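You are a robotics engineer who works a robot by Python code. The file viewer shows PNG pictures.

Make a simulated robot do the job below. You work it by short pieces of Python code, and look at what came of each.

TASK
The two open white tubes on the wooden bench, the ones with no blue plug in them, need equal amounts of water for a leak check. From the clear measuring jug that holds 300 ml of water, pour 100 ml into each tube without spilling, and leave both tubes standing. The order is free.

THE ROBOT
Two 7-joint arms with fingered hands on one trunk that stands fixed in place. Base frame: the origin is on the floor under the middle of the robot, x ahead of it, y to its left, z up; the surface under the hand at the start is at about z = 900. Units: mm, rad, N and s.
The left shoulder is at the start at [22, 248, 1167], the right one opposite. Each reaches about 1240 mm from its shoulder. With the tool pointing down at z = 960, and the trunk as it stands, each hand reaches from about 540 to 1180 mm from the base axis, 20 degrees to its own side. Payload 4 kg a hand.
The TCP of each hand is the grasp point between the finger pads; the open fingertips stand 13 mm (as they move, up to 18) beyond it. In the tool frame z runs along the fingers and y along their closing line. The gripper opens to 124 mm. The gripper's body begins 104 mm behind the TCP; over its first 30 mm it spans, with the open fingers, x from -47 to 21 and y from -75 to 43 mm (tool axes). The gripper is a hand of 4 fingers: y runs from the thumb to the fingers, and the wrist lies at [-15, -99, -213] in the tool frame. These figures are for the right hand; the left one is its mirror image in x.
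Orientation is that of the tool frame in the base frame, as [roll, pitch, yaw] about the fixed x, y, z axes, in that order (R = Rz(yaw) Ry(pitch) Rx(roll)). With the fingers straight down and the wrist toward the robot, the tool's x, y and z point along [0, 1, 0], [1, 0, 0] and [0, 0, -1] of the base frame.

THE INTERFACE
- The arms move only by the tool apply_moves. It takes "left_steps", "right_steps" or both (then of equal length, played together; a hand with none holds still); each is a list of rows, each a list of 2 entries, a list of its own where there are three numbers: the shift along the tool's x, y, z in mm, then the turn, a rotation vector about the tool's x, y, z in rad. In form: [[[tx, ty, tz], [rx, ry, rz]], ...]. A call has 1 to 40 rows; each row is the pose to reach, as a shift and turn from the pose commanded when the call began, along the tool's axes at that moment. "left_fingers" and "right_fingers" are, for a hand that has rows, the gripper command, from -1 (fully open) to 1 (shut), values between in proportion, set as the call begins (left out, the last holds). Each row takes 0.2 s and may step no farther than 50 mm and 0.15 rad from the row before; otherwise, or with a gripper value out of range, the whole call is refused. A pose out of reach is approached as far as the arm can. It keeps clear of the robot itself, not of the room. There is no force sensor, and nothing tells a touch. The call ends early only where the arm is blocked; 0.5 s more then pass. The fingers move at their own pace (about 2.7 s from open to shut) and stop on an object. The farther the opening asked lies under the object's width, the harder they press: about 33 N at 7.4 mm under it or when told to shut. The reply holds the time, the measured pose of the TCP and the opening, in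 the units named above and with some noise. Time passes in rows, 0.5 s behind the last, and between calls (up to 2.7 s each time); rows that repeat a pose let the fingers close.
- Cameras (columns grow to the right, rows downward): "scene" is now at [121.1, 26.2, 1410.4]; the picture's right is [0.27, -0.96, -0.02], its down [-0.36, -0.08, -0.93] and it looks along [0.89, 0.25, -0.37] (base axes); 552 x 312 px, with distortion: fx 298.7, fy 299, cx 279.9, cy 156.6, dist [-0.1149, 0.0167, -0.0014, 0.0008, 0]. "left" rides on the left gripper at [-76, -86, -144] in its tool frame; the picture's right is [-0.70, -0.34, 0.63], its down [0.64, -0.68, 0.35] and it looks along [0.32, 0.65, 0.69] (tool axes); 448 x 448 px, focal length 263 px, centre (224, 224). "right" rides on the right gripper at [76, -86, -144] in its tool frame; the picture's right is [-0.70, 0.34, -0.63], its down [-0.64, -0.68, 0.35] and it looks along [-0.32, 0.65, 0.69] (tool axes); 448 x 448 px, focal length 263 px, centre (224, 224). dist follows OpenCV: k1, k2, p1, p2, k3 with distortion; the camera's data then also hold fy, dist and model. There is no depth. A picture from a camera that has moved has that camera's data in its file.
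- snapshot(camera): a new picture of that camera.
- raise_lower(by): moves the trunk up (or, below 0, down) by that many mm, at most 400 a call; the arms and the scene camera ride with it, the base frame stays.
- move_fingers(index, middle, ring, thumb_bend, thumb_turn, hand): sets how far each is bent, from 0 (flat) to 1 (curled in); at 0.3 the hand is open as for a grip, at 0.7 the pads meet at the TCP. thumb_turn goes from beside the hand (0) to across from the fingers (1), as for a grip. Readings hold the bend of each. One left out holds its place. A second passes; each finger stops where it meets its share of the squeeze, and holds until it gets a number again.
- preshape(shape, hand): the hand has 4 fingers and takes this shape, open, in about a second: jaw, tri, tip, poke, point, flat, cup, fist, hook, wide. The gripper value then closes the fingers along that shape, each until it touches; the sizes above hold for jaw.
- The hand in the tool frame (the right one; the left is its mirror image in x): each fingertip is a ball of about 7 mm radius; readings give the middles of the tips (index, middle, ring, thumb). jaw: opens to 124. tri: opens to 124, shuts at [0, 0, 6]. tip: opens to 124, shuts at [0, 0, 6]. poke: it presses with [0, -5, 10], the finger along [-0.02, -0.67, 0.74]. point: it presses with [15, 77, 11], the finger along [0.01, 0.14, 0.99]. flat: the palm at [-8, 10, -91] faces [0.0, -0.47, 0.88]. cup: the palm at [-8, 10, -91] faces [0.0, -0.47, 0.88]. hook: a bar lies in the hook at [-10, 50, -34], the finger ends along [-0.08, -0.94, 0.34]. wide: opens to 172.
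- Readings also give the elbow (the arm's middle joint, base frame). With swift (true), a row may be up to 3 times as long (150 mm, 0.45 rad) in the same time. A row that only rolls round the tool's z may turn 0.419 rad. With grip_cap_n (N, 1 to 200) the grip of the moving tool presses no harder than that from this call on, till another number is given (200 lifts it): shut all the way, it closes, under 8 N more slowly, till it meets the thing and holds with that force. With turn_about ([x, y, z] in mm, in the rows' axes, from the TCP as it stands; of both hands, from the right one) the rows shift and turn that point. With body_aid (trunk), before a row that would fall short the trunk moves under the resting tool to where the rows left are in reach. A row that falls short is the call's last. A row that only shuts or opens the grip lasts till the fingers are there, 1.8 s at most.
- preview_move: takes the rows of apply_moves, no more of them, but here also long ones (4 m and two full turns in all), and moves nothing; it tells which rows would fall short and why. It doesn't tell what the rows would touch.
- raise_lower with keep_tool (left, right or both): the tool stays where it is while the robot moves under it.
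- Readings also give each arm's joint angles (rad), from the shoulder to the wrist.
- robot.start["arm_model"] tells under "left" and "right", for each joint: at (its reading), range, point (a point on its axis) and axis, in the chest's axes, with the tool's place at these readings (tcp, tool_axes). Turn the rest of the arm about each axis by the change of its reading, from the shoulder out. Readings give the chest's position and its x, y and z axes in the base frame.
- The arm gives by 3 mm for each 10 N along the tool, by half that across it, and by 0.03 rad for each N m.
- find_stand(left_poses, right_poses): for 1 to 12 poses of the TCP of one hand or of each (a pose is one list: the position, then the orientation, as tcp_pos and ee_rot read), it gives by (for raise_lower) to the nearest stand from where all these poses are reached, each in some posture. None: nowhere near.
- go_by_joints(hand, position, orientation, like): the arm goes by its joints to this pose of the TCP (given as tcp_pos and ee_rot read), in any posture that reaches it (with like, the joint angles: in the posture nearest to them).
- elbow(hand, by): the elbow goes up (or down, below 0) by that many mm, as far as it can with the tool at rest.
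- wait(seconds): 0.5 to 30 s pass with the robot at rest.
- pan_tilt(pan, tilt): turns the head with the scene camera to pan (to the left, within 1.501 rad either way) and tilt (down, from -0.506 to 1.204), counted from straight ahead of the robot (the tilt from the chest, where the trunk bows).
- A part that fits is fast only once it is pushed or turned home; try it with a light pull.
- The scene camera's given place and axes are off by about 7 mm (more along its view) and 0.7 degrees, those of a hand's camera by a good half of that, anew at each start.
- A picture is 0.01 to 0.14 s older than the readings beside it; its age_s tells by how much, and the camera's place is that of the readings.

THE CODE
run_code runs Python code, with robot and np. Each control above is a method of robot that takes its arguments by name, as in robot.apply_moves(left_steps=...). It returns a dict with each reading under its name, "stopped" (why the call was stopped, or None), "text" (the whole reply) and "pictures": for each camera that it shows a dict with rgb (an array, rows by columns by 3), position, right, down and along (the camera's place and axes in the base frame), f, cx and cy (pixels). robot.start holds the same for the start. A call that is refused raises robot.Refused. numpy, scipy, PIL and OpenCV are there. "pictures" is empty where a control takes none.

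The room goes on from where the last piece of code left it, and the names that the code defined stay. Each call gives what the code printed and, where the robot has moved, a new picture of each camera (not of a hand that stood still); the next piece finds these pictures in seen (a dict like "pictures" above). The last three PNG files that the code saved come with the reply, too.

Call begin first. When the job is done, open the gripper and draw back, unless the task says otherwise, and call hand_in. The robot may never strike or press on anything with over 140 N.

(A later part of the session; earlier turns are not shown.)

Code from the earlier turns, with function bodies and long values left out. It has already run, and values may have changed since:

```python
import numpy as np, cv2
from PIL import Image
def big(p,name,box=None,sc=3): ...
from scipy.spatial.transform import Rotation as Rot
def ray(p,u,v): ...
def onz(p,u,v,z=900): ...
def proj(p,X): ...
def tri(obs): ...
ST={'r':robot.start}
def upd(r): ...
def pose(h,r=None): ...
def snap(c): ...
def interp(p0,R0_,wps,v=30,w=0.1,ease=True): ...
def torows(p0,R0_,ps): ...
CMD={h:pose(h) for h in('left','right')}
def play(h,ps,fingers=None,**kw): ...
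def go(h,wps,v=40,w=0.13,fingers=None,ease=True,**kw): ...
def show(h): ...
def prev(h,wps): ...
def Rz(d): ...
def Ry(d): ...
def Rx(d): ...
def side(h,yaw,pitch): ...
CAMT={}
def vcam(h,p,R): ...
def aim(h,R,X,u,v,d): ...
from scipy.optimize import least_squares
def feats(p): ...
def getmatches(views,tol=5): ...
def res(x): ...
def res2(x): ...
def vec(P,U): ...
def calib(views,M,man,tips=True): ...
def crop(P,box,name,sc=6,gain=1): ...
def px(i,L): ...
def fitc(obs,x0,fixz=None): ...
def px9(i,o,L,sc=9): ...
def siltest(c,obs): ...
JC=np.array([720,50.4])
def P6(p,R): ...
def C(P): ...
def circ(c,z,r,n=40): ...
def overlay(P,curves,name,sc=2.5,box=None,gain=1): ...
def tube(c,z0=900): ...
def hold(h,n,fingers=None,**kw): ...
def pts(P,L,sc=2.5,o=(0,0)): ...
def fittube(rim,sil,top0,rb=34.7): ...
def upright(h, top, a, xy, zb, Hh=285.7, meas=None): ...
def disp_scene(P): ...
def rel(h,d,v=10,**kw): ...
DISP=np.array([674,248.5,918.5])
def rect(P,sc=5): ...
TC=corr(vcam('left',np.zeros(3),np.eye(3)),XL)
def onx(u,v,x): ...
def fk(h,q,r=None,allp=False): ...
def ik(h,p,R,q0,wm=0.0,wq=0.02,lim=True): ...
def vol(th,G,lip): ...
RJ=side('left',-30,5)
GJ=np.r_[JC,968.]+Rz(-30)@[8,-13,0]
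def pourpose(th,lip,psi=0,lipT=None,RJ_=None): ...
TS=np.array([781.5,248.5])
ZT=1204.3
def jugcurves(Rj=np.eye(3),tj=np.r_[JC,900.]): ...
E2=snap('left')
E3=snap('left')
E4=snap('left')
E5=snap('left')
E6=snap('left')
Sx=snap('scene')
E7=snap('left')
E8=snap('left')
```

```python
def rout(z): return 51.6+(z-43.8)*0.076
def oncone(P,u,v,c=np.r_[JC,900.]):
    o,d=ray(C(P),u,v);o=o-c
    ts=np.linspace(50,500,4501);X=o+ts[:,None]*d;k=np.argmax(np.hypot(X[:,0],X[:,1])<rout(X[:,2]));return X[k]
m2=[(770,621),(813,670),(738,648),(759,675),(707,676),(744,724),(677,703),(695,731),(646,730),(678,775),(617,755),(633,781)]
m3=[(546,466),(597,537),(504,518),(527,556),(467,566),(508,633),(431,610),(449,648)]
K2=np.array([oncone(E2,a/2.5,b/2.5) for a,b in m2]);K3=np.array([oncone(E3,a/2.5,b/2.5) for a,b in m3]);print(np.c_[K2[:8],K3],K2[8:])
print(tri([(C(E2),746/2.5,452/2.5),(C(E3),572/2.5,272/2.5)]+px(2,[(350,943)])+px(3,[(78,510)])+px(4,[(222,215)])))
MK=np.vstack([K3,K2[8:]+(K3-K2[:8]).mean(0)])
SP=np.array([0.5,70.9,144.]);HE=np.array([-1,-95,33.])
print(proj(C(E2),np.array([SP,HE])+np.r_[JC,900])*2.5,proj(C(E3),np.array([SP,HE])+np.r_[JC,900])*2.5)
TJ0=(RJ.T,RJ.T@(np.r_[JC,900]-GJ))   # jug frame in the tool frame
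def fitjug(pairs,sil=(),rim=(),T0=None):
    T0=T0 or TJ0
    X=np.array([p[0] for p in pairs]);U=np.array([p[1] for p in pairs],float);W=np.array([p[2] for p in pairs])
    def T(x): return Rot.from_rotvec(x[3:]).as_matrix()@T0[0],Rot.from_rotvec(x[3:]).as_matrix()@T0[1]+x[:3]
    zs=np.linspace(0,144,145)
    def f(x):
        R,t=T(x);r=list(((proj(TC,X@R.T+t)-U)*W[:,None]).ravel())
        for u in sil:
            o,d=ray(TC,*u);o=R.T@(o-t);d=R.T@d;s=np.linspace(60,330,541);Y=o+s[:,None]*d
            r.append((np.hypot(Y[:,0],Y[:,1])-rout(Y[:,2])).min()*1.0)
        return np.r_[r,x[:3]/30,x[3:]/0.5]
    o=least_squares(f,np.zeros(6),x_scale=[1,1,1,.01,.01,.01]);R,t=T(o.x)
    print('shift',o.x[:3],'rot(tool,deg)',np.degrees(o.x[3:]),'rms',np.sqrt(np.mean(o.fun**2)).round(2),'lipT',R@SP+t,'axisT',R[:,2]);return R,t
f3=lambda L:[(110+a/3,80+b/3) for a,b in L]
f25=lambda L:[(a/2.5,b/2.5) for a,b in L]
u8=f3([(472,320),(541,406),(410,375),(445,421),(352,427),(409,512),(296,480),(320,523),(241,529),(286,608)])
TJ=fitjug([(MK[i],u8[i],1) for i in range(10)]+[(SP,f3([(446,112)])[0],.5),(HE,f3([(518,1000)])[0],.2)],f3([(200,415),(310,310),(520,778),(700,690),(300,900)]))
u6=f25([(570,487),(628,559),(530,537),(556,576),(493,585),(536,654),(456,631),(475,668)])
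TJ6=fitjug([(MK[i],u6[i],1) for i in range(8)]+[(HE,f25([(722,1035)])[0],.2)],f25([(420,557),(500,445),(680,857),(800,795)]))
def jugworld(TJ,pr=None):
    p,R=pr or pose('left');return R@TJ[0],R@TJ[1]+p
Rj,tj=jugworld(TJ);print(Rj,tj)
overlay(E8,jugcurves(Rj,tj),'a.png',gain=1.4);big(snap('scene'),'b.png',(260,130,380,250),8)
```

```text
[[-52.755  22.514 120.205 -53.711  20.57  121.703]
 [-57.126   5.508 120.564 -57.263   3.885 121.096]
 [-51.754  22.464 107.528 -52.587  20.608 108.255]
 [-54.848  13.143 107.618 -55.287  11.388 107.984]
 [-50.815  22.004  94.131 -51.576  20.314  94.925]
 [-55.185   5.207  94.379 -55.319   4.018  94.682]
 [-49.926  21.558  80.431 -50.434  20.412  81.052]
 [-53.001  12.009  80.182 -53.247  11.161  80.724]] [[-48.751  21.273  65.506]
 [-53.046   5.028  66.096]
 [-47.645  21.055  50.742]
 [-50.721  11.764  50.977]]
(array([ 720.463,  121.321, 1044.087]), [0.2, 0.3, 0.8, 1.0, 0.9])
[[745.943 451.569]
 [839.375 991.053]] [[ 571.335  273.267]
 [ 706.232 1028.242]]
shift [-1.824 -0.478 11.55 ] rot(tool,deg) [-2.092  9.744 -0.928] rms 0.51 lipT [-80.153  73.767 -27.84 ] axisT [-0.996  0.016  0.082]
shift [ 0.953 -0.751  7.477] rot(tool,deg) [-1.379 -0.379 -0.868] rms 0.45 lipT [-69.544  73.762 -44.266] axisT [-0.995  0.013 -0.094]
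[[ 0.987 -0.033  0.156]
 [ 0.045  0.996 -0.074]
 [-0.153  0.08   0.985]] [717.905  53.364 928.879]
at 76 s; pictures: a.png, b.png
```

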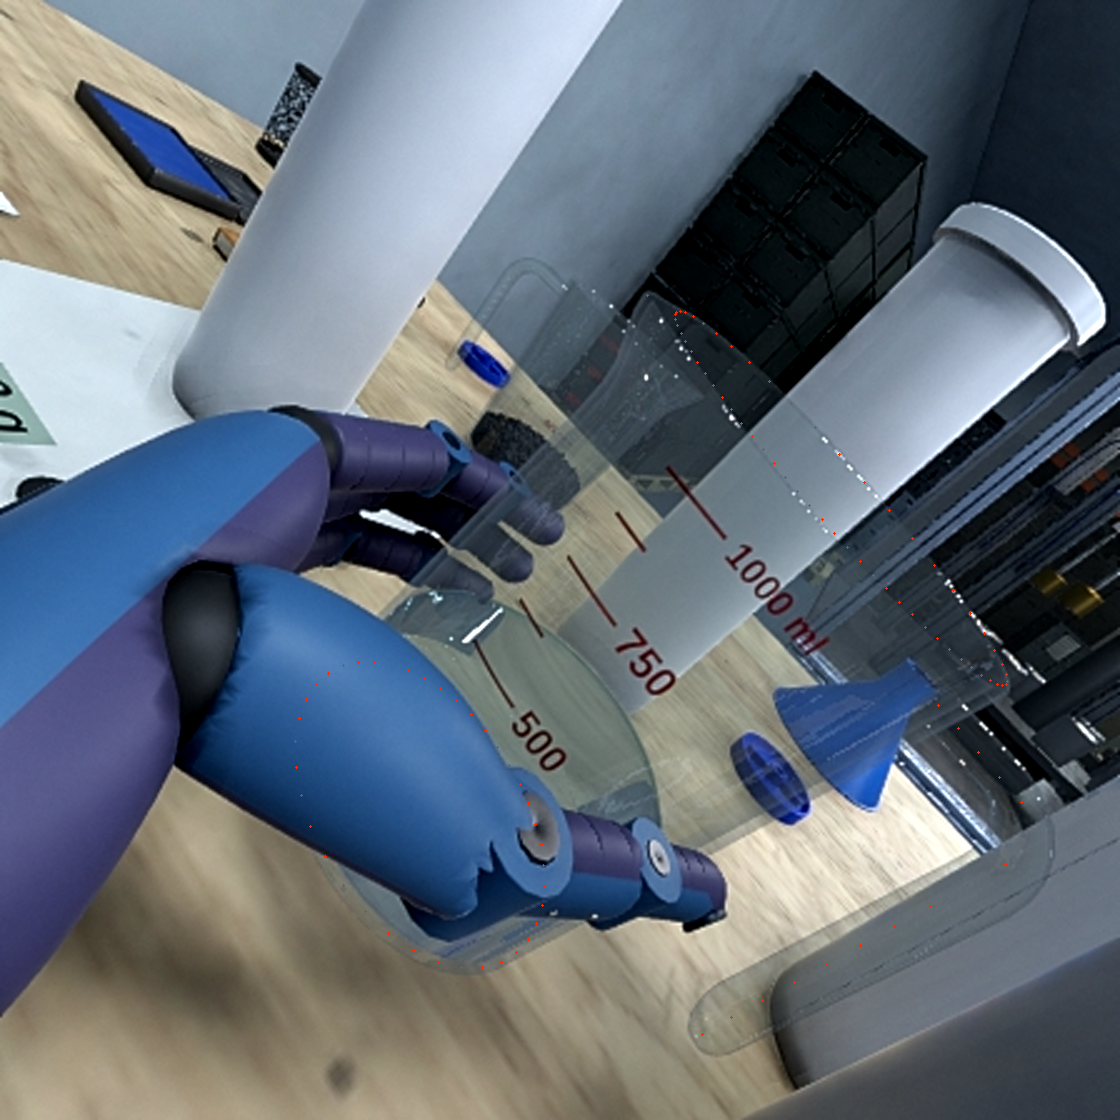

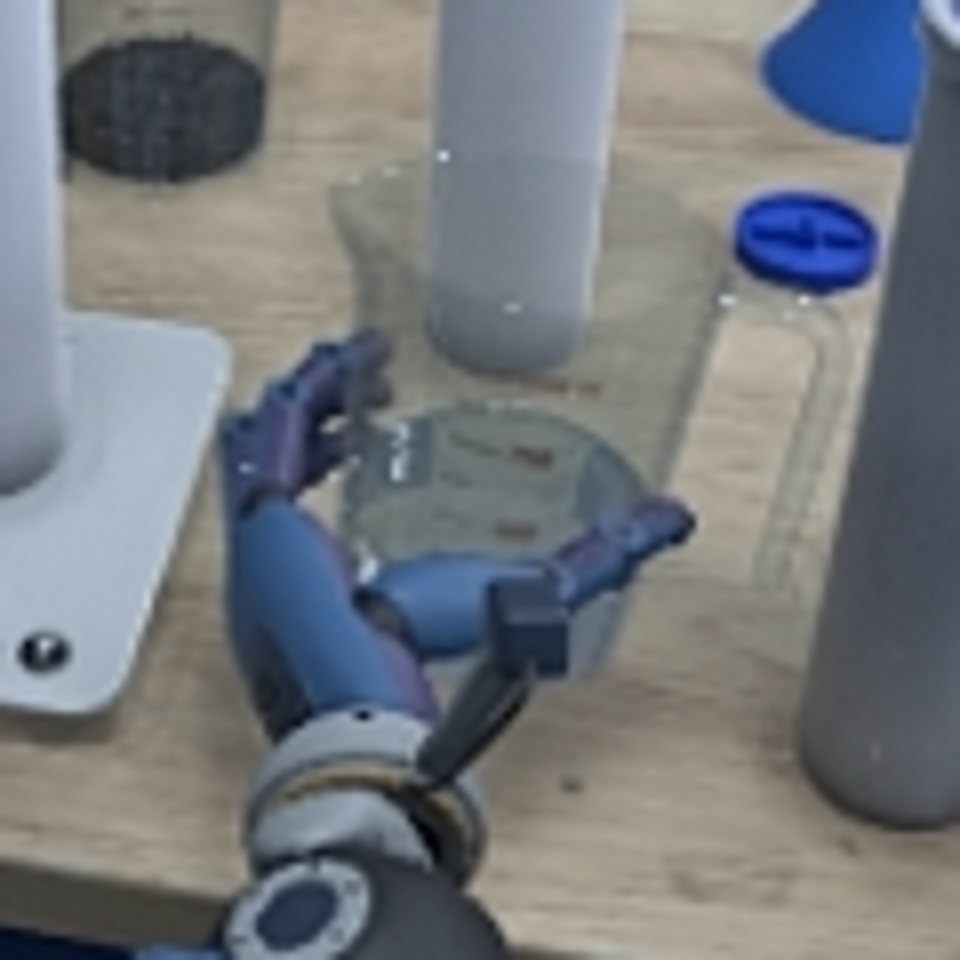

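```python
def jpose(th,lip,psi=0,T=None,lean=0):
    T=T or TJ
    Rj=Rz(psi)@Rx(-th)@Ry(lean);R=Rj@T[0].T
    return np.array(lip,float)-R@(T[0]@SP+T[1]),R
def lipw(T=None,pr=None):
    Rj,tj=jugworld(T or TJ,pr);a=Rj[:,2]
    return Rj@SP+tj,np.degrees(np.arccos(a[2])),np.degrees(np.arctan2(-a[0],a[1])),np.degrees(np.arctan2(-Rj[0,1],Rj[1,1]))
PSI=-15;dP=Rz(PSI)@[0,1,0]
wps=[jpose(0,[720,142,1100]),jpose(0,[730,150,1330],PSI)]
for th,back,up in [(35,65,80),(50,15,25),(60,8,18),(70,8,18),(80,8,18)]: wps.append(jpose(th,np.r_[TS,ZT+up]-dP*back,PSI))
for w_ in wps: print(w_[0],w_[0]+w_[1]@[15,-99,-213])
r=prev('left',wps)
if 'every row is in reach' in r['text']:
    go('left',wps[:1],v=12,w=0.04)
    go('left',wps[1:2],v=20,w=0.04)
    F1=snap('left');overlay(F1,jugcurves(*jugworld(TJ)),'a.png',gain=1.3)
```

```text
[ 710.581   62.32  1021.238] [479.477  91.021 987.143]
[ 700.279   75.473 1251.238] [ 484.479  163.01  1217.143]
[ 726.993   81.47  1265.485] [ 504.788  145.104 1221.093]
[ 739.647  128.697 1239.711] [ 514.434  181.103 1195.809]
[ 742.366  138.842 1251.924] [ 515.209  183.997 1210.02 ]
[ 744.122  145.397 1270.237] [ 515.142  183.745 1231.605]
[ 746.675  154.923 1287.093] [ 516.046  187.118 1252.907]
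every row is in reach
left fingertips at the last pose, as now bent (base frame): [[790.0, 162.0, 1233.0], [787.0, 144.0, 1233.0], [779.0, 129.0, 1228.0], [724.0, 150.0, 1332.0]]
left t 77.3 p [ 710.4   60.2 1023.9] err [-0.181 -2.12   2.662] rot err [-0.005  0.003  0.001] w 117.1 q [0.291, 0.405, -0.707, 2.072, -0.848, -0.997, 2.742] elb [175.3, 431.1, 830.8]
left t 81.3 p [ 699.1   74.2 1252.7] err [-1.179 -1.273  1.462] rot err [ 0.003 -0.     0.003] w 117.1 q [0.6, 0.534, -0.595, 2.292, -0.178, -1.068, 2.414] elb [292.2, 496.2, 927.6]
at 81 s; pictures: scene, left, a.png
```

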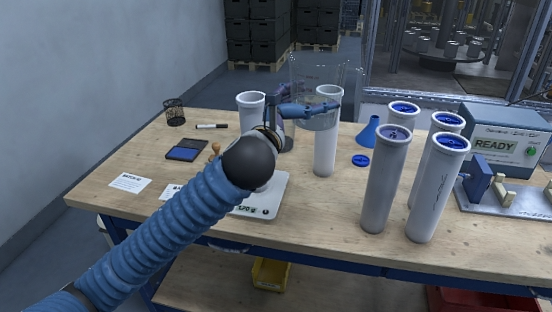

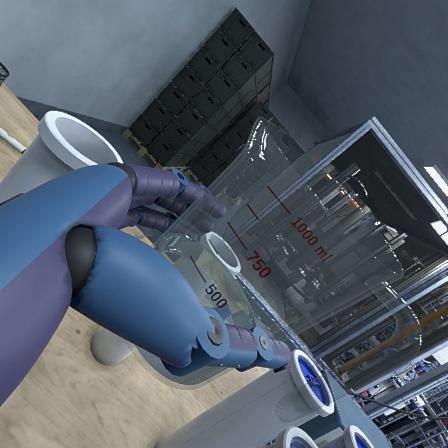

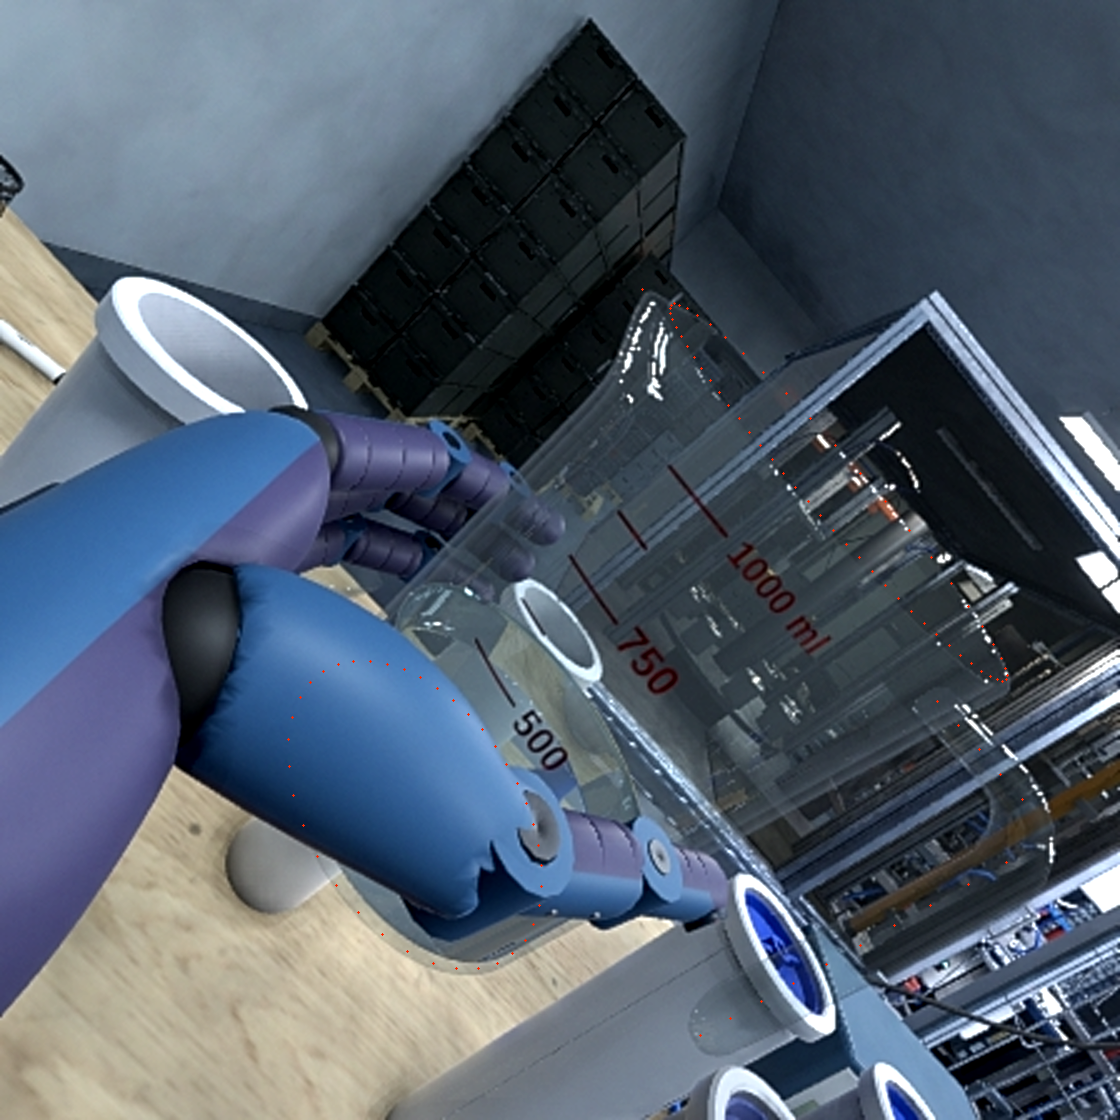

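```python
def ovjug(P,name,T=None,extra=(),sc=2.5,box=None,gain=1.3):
    T=T or TJ;Q=dict(TC);Q['rgb']=P['rgb'];Q['cam']='tool'
    p,R=P['L']
    overlay(Q,jugcurves(*T)[2:3]+[MK[:10]@T[0].T+T[1]]+[(np.atleast_2d(e)-p)@R for e in extra],name,sc,box,gain)
go('left',[jpose(35,np.r_[TS,ZT+80]-dP*65,PSI)],v=15,w=0.05)
F2=snap('left');ovjug(F2,'a.png',extra=tube(TS,918.6)[:2]);print(lipw())
for yaw,pit,cp in [(140,90,(450,-50,1150)),(130,80,(450,-50,1130)),(120,70,(450,-50,1130)),(110,60,(450,-50,1130))]:
    R=side('right',yaw,pit);p=np.array(cp)-R@CAMT['right'][0];c=vcam('right',p,R)
    print(yaw,pit,'tcp',p,'wrist',p+R@[-15,-99,-213],'disp',proj(c,DISP),'mouth',proj(c,np.r_[TS,ZT]),np.linalg.norm(c['position']-DISP))
```

```text
left t 85.9 p [ 726.4   79.4 1267. ] err [-0.593 -2.07   1.515] rot err [ 0.005 -0.    -0.004] w 117.1 q [0.478, 0.218, -0.375, 2.241, -0.113, -1.079, 2.62] elb [273.9, 347.4, 851.9]
(array([ 764.541,  183.372, 1286.398]), np.float64(34.69210762379019), np.float64(-15.351066653412978), np.float64(-15.208331952016424))
140 90 tcp [ 565.395  -31.482 1006.741] wrist [ 513.249 -116.962 1219.741] disp [[200.045  99.644]] mouth [[444.585 -50.35 ]] 439.17024033966595
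130 80 tcp [550.12  -31.855 975.634] wrist [ 507.552 -135.14  1182.793] disp [[187.484  83.396]] mouth [[ 421.568 -169.631]] 428.96445074155037
120 70 tcp [537.964 -25.638 969.218] wrist [ 495.7   -150.435 1164.242] disp [[161.955  90.542]] mouth [[ 332.872 -231.545]] 428.9644507415504
110 60 tcp [531.19  -14.72  967.686] wrist [ 479.028 -160.864 1144.65 ] disp [[136.722 112.633]] mouth [[ 223.295 -236.26 ]] 428.96445074155037
at 86 s; pictures: scene, left, a.png
```

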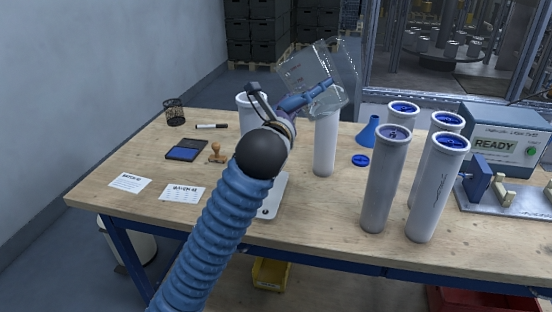

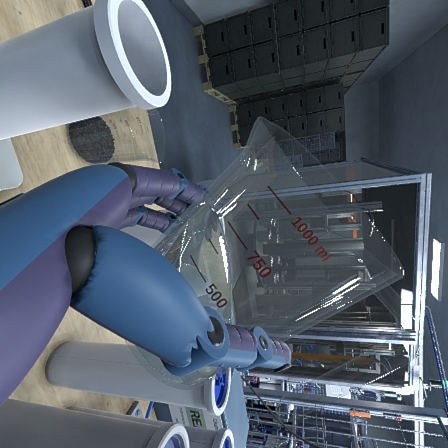

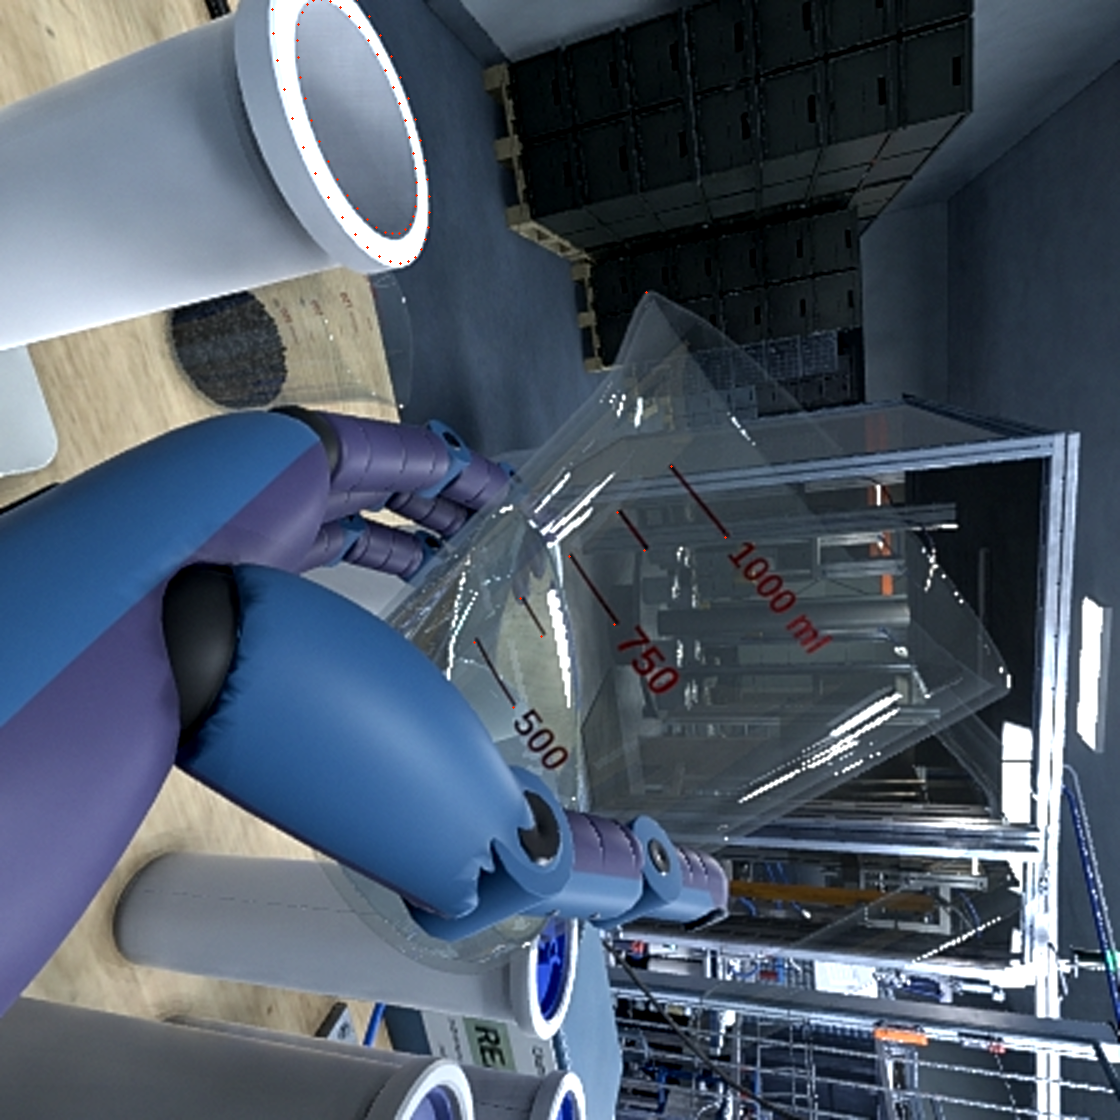

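```python
RV=side('right',140,90);PV=np.array([470,-25,1140.])-RV@CAMT['right'][0];print(PV)
CMD['right']=pose('right')
RW=[((520,-200,1400),side('right',120,90)),((520,-110,1200),RV),((530,-90,1040),RV),(PV,RV)]
r=prev('right',RW)
if 'every row is in reach' in r['text']:
    go('right',RW,v=35)
    G1_=snap('right');Image.fromarray(rect(G1_)).save('a.png');show('left')
```

```text
[585.395  -6.482 996.741]
every row is in reach
right fingertips at the last pose, as now bent (base frame): [[624.0, 52.0, 992.0], [637.0, 41.0, 992.0], [651.0, 31.0, 997.0], [541.0, -58.0, 996.0]]
right t 93.4 p [587.2  -4.7 998.5] err [1.805 1.782 1.759] rot err [-0.002 -0.001 -0.   ] w 123.8 q [1.239, 0.693, -1.346, 2.136, -2.126, 1.157, -2.569] elb [412.0, -555.4, 1157.0]
left t 93.4 p [ 725.5   80.4 1268.1] err [-1.493 -1.07   2.615] rot err [-0.002 -0.003 -0.005] w 116.9 q [0.483, 0.215, -0.375, 2.241, -0.112, -1.084, 2.621] elb [276.8, 345.7, 850.9]
at 93 s; pictures: scene, right, a.png
```

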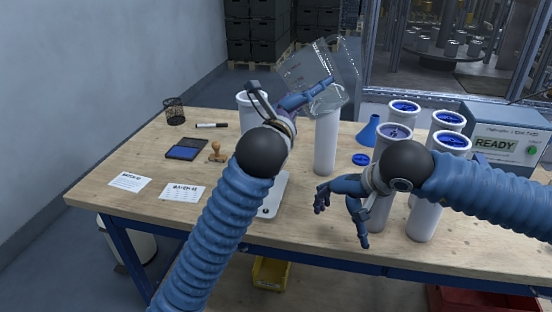

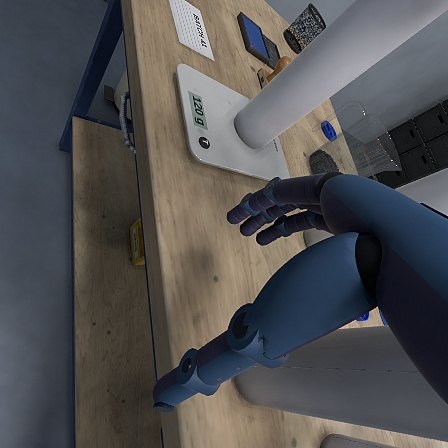

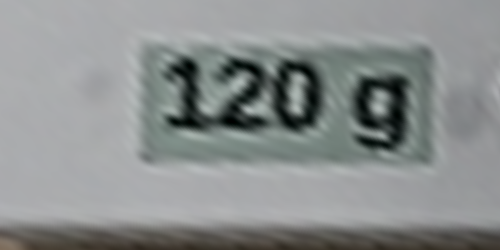

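```python
def lipat(back=7,up=17): return np.r_[TS,ZT+up]-dP*back
go('left',[jpose(45,lipat(25,40),PSI),jpose(50,lipat(9,22),PSI)],v=10,w=0.03)
F3=snap('left');ovjug(F3,'a.png',extra=tube(TS,918.6)[:2]+[np.array([lipw()[0]-[0,0,k] for k in range(0,30,2)])]);print(lipw())
big(snap('scene'),'b.png',(200,40,360,160),7)
Image.fromarray(rect(snap('right'))).save('c.png')
```

```text
left t 96.5 p [ 739.8  134.3 1238.9] err [-1.4   -0.193  2.189] rot err [ 0.    -0.002 -0.002] w 116.9 q [0.391, 0.183, -0.251, 2.222, -0.017, -1.011, 2.744] elb [239.6, 335.6, 827.9]
(array([ 778.049,  239.523, 1228.588]), np.float64(49.95661093530821), np.float64(-15.065219365981182), np.float64(-15.250673674268644))
at 97 s; pictures: scene, left, a.png, b.png, c.png
```

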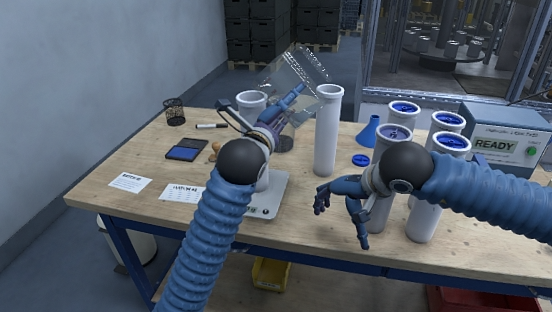

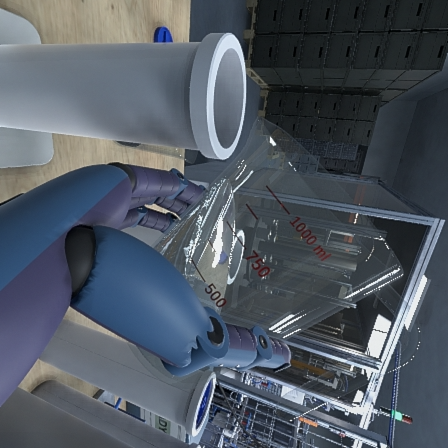

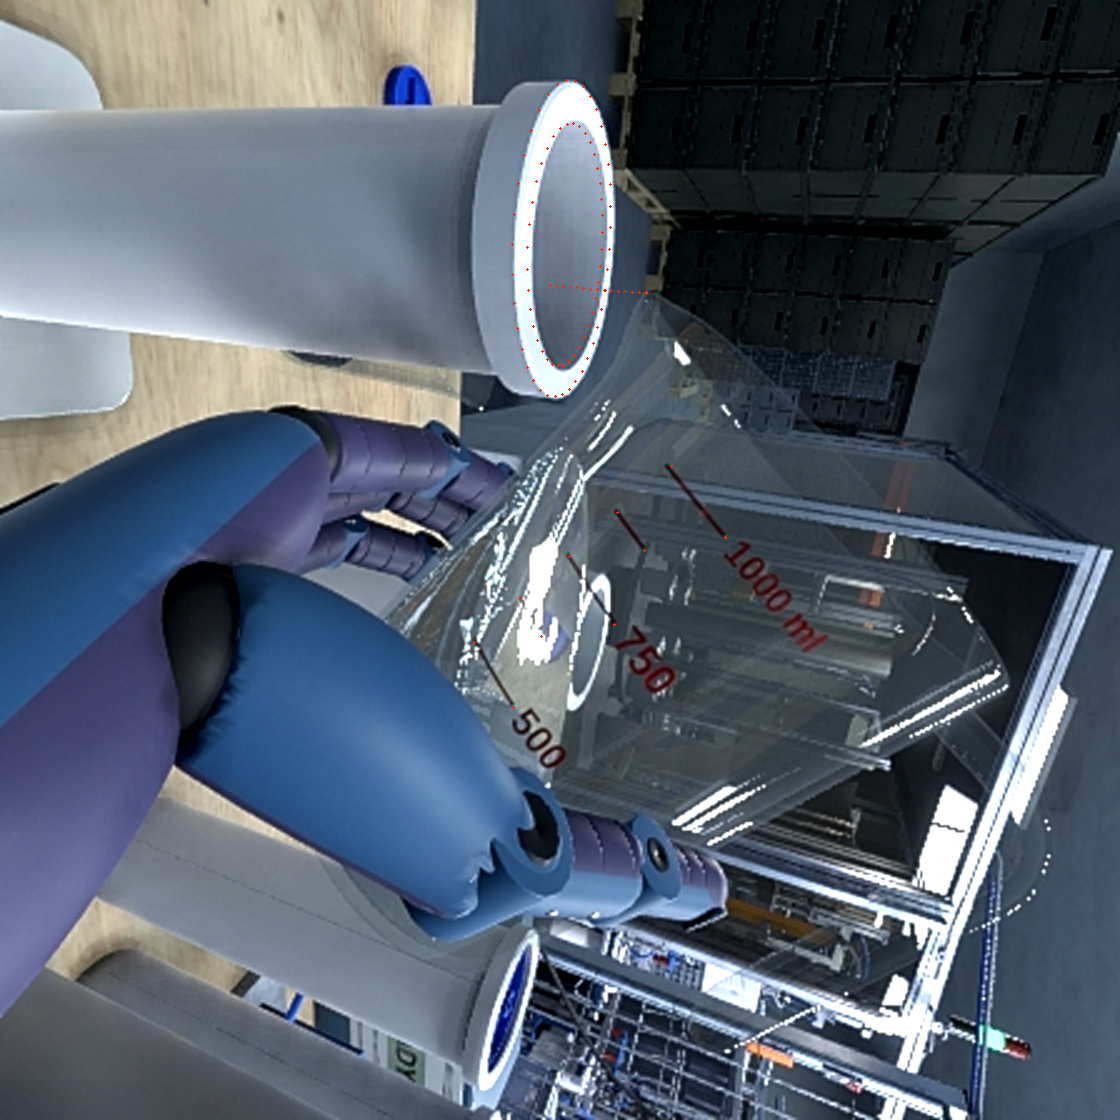

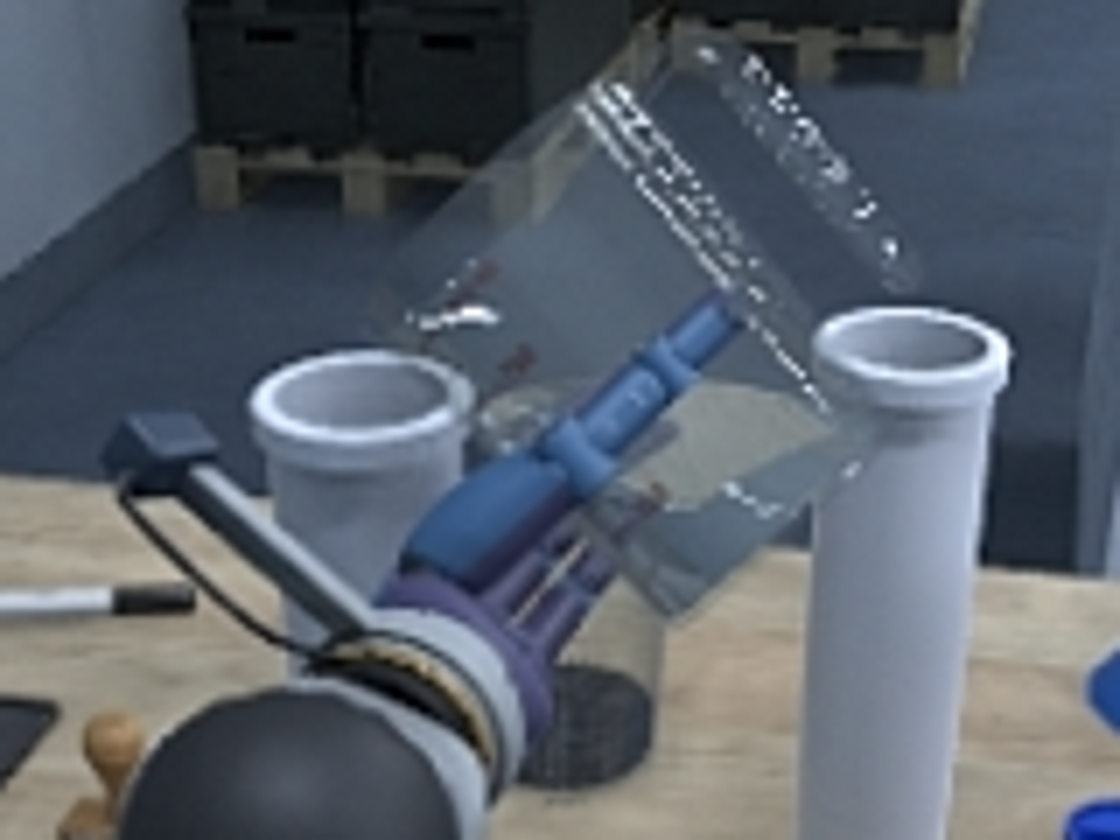

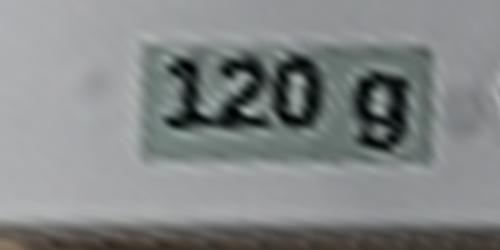

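```python
TH={'th':50.}
LOG=[]
def tilt(th,rate=0.5,extra=0,back=5,up=17):
    n=max(1,int(np.ceil(abs(th-TH['th'])/rate)))
    p0=TH.get('lip',lipat(9,22));p1=lipat(back,up)
    ps=[jpose(TH['th']+(th-TH['th'])*i/n,p0+(p1-p0)*i/n,PSI) for i in range(1,n+1)]
    play('left',ps+[ps[-1]]*extra);TH['th']=th;TH['lip']=p1
TILES=[]
def look(lab=''):
    Pl=snap('left');Pr=snap('right');l=lipw()
    a=np.rot90(cv2.resize(Pl['rgb'][20:260,180:320],None,fx=2.5,fy=2.5,interpolation=cv2.INTER_CUBIC)).copy()
    a=np.clip((a.astype(float)-110)*1.3+128,0,255).astype('uint8')
    b=cv2.resize(rect(Pr,4),(400,200));t=np.zeros((350,1000,3),'uint8');t[:,:600]=a;t[:200,600:]=b
    cv2.putText(t,f"cmd {TH['th']:.2f} meas {l[1]:.2f}",(610,240),0,0.8,(255,255,255),2);cv2.putText(t,f"t {ST['r']['time_s']} {lab}",(610,280),0,0.8,(255,255,255),2)
    TILES.append(t);print(TH['th'],'t',ST['r']['time_s'],'lip',l[0],'tilt',round(l[1],2),'dir',round(l[2],1),'q',ST['r']['left_joint angles']);return Pl
def flush(name='a.png'):
    Image.fromarray(np.vstack(TILES)).save(name);TILES.clear()
tilt(54,extra=3);look()
tilt(56,0.4,extra=5);P=look();flush();ovjug(P,'b.png',sc=2)
```

```text
54 t 99.6 lip [ 779.6    241.637 1223.584] tilt 54.01 dir -15.3 q [0.394, 0.161, -0.234, 2.222, 0.0, -1.028, 2.779]
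56 t 101.9 lip [ 779.438  241.814 1223.909] tilt 55.92 dir -15.5 q [0.398, 0.143, -0.223, 2.224, 0.007, -1.042, 2.791]
at 102 s; pictures: scene, left, a.png, b.png
```

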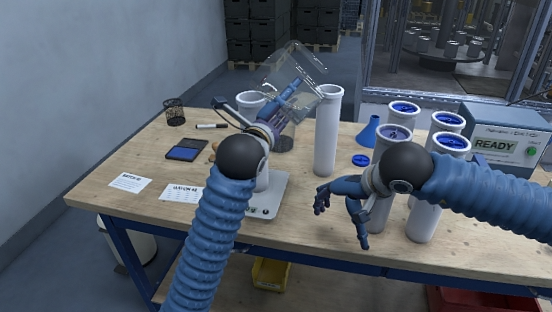

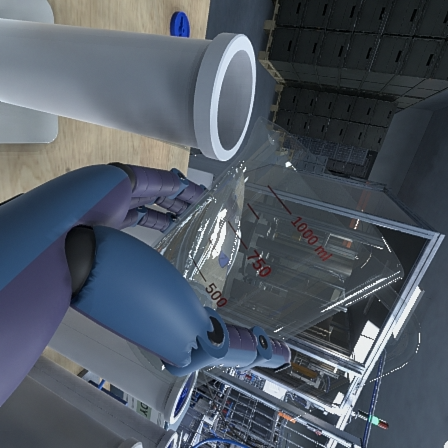

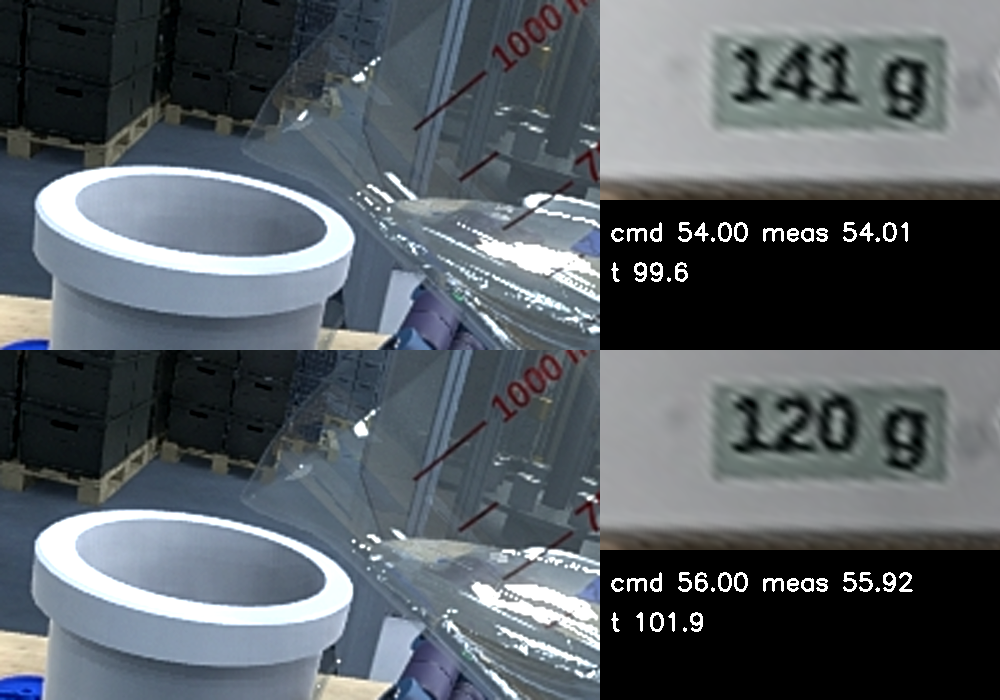

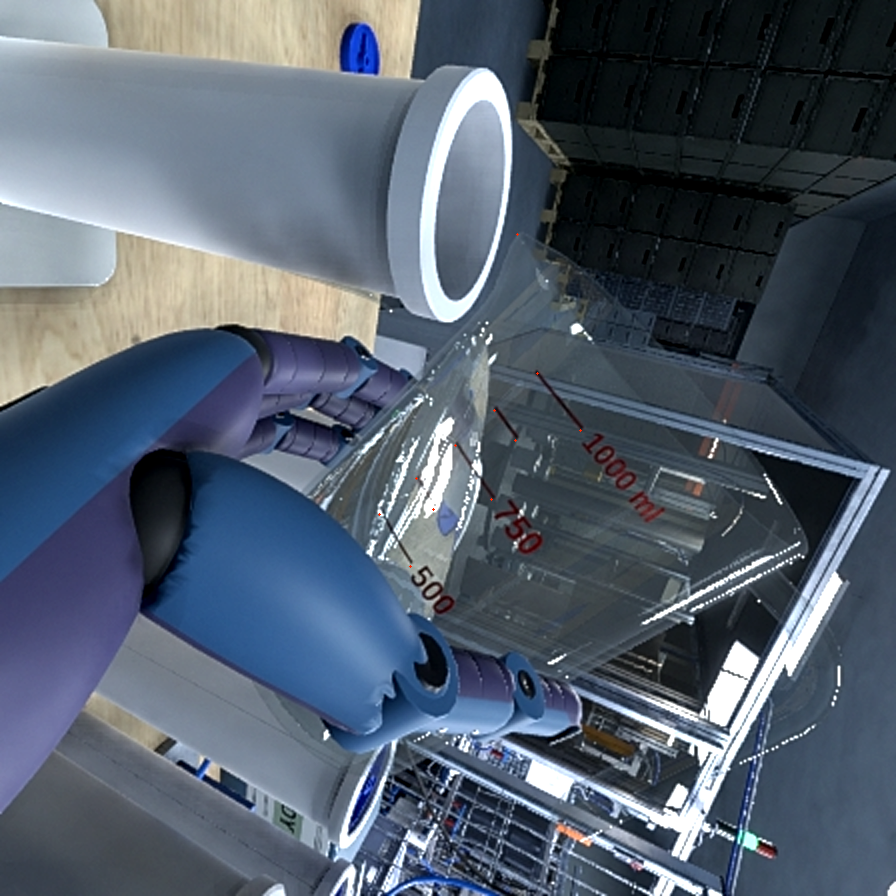

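```python
tilt(56,extra=2,up=23)
tilt(58,0.4,extra=5,up=23);look()
tilt(59,0.3,extra=5,up=23);P=look();flush()
ovjug(P,'b.png',extra=tube(TS,918.6)[:2],sc=2)
```

```text
58 t 104.8 lip [ 780.196  241.651 1229.164] tilt 57.96 dir -15.1 q [0.41, 0.129, -0.216, 2.227, 0.012, -1.059, 2.81]
59 t 106.7 lip [ 781.416  242.237 1229.32 ] tilt 58.96 dir -15.4 q [0.417, 0.12, -0.211, 2.227, 0.017, -1.073, 2.815]
at 107 s; pictures: scene, left, a.png, b.png
```

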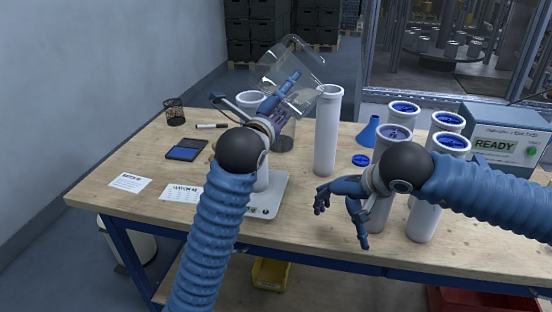

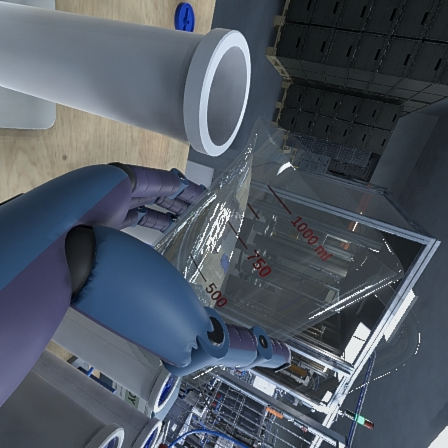

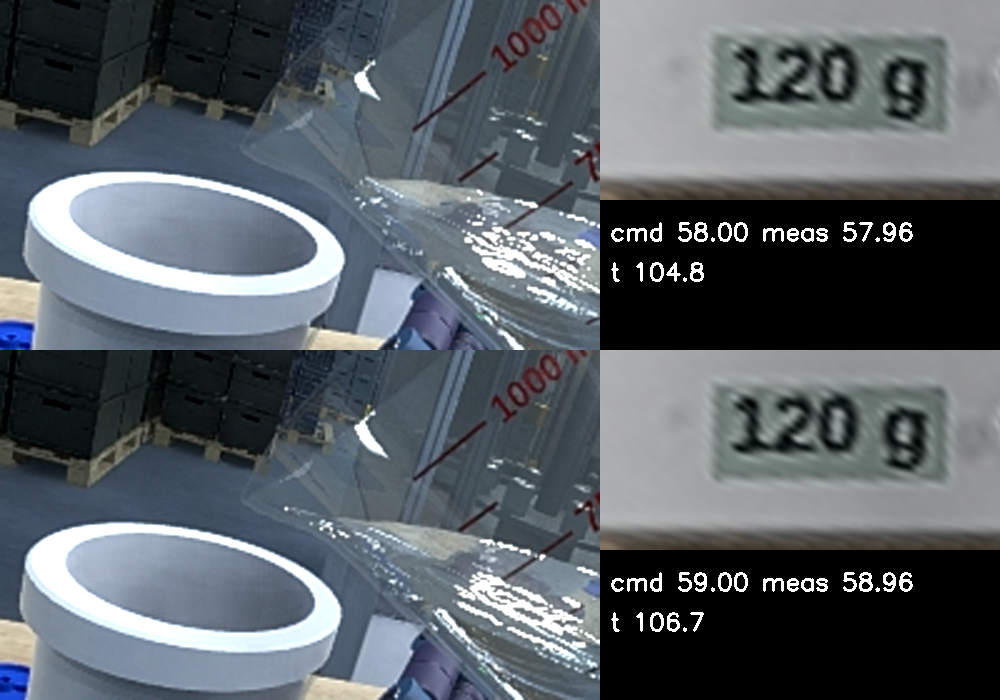

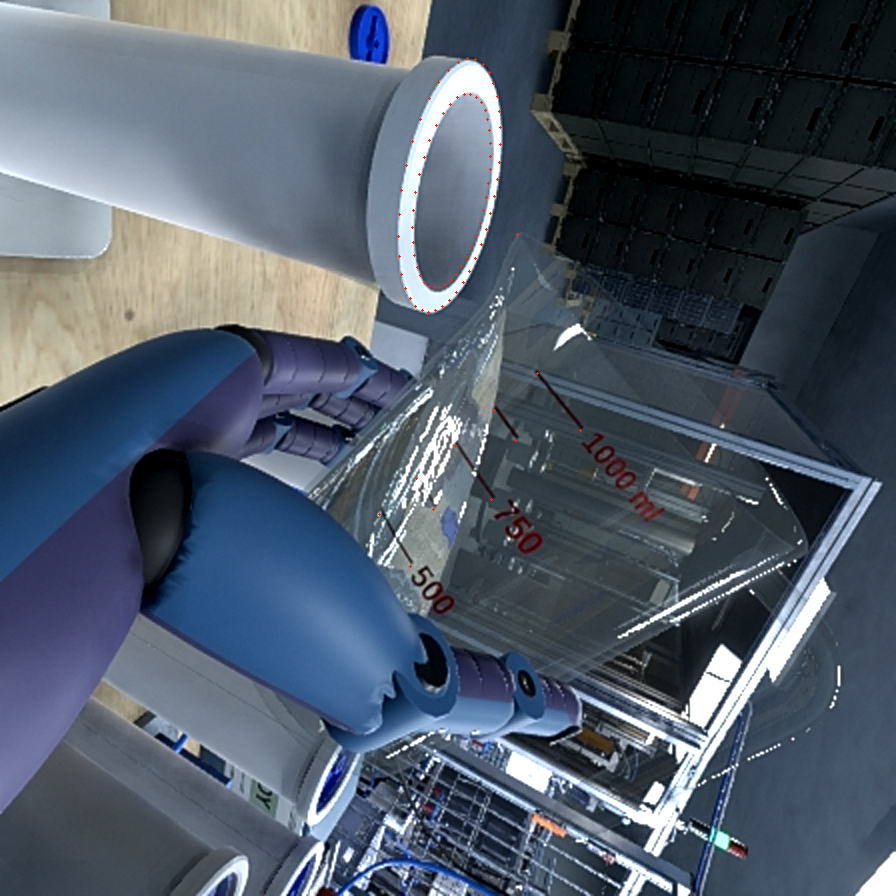

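```python
tilt(60,0.3,extra=2,up=22);look()
tilt(61,0.3,extra=2,up=21);P=look();flush()
```

```text
60 t 108.0 lip [ 780.501  242.574 1228.816] tilt 59.92 dir -15.3 q [0.415, 0.119, -0.208, 2.227, 0.019, -1.072, 2.826]
61 t 109.9 lip [ 779.614  241.254 1227.838] tilt 60.91 dir -15.3 q [0.417, 0.108, -0.204, 2.231, 0.021, -1.084, 2.834]
at 110 s; pictures: scene, a.png
```

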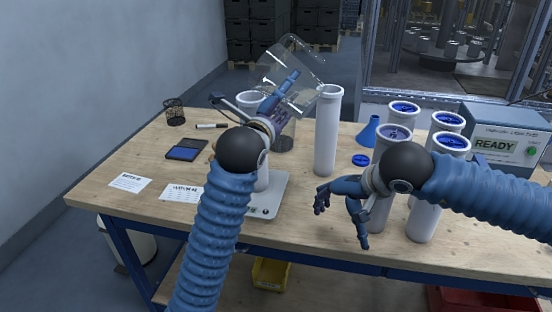

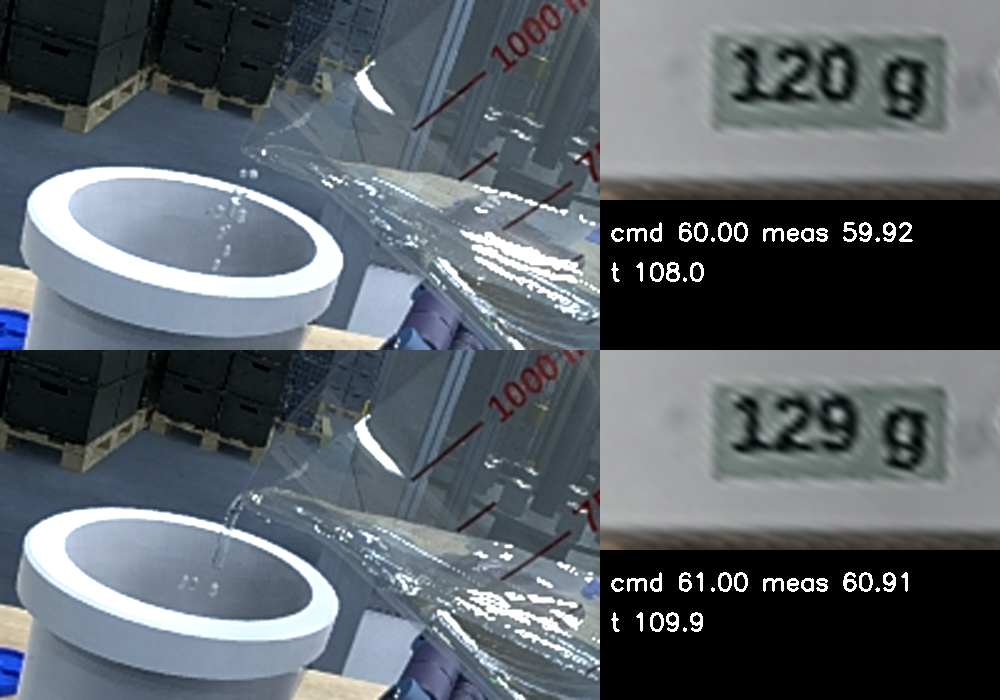

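```python
look('start')
tilt(62.3,0.3,extra=2,up=21);look()
tilt(62.3,extra=8,up=21);look()
tilt(62.3,extra=8,up=21);P=look();flush()
```

```text
61 t 109.9 lip [ 779.614  241.254 1227.838] tilt 60.91 dir -15.3 q [0.417, 0.108, -0.204, 2.231, 0.021, -1.084, 2.834]
62.3 t 115.3 lip [ 779.436  241.569 1226.74 ] tilt 62.16 dir -15.3 q [0.417, 0.096, -0.197, 2.229, 0.023, -1.082, 2.841]
62.3 t 117.7 lip [ 779.536  241.569 1226.64 ] tilt 62.16 dir -15.3 q [0.417, 0.096, -0.199, 2.229, 0.023, -1.082, 2.841]
62.3 t 120.1 lip [ 779.536  241.469 1226.64 ] tilt 62.16 dir -15.3 q [0.417, 0.096, -0.199, 2.229, 0.023, -1.082, 2.841]
at 121 s; pictures: scene, a.png
```

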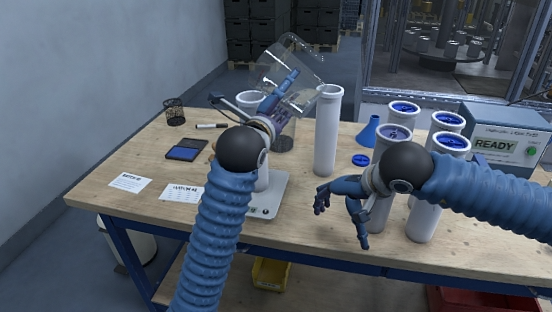

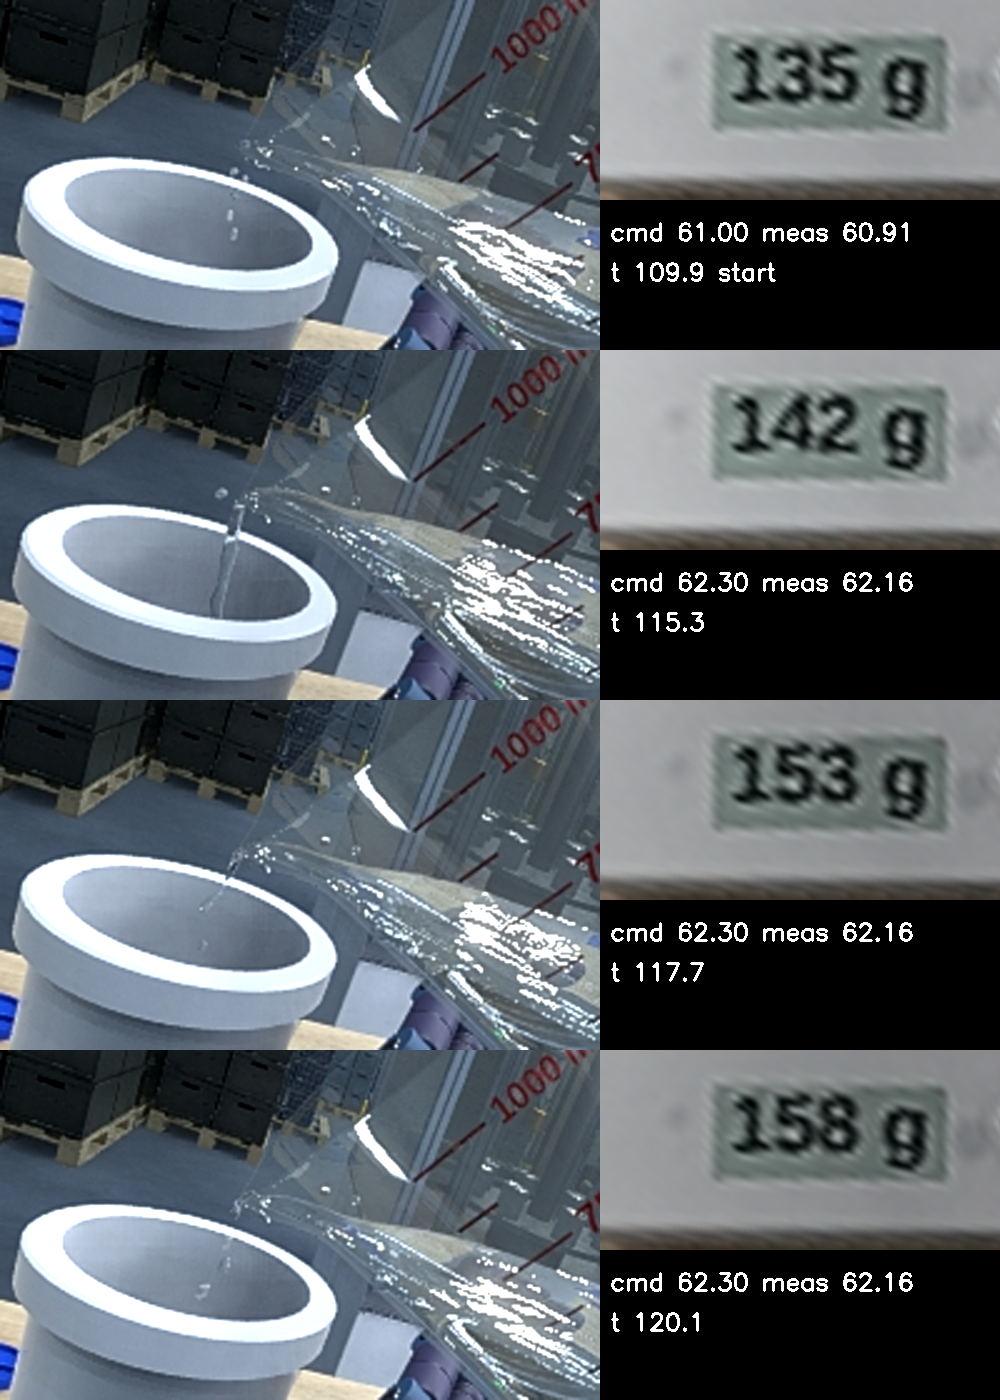

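```python
tilt(64.6,0.15,extra=1,up=19);look()
tilt(64.6,extra=8,up=19);look()
tilt(64.6,extra=8,up=19);P=look();flush()
```

```text
64.6 t 127.0 lip [ 780.717  241.949 1224.662] tilt 64.66 dir -15.4 q [0.422, 0.084, -0.188, 2.231, 0.031, -1.103, 2.868]
64.6 t 129.5 lip [ 780.948  241.934 1224.749] tilt 64.61 dir -15.5 q [0.422, 0.084, -0.188, 2.231, 0.031, -1.103, 2.866]
64.6 t 131.9 lip [ 780.948  241.934 1224.749] tilt 64.61 dir -15.5 q [0.422, 0.084, -0.188, 2.231, 0.031, -1.103, 2.866]
at 132 s; pictures: scene, a.png
```

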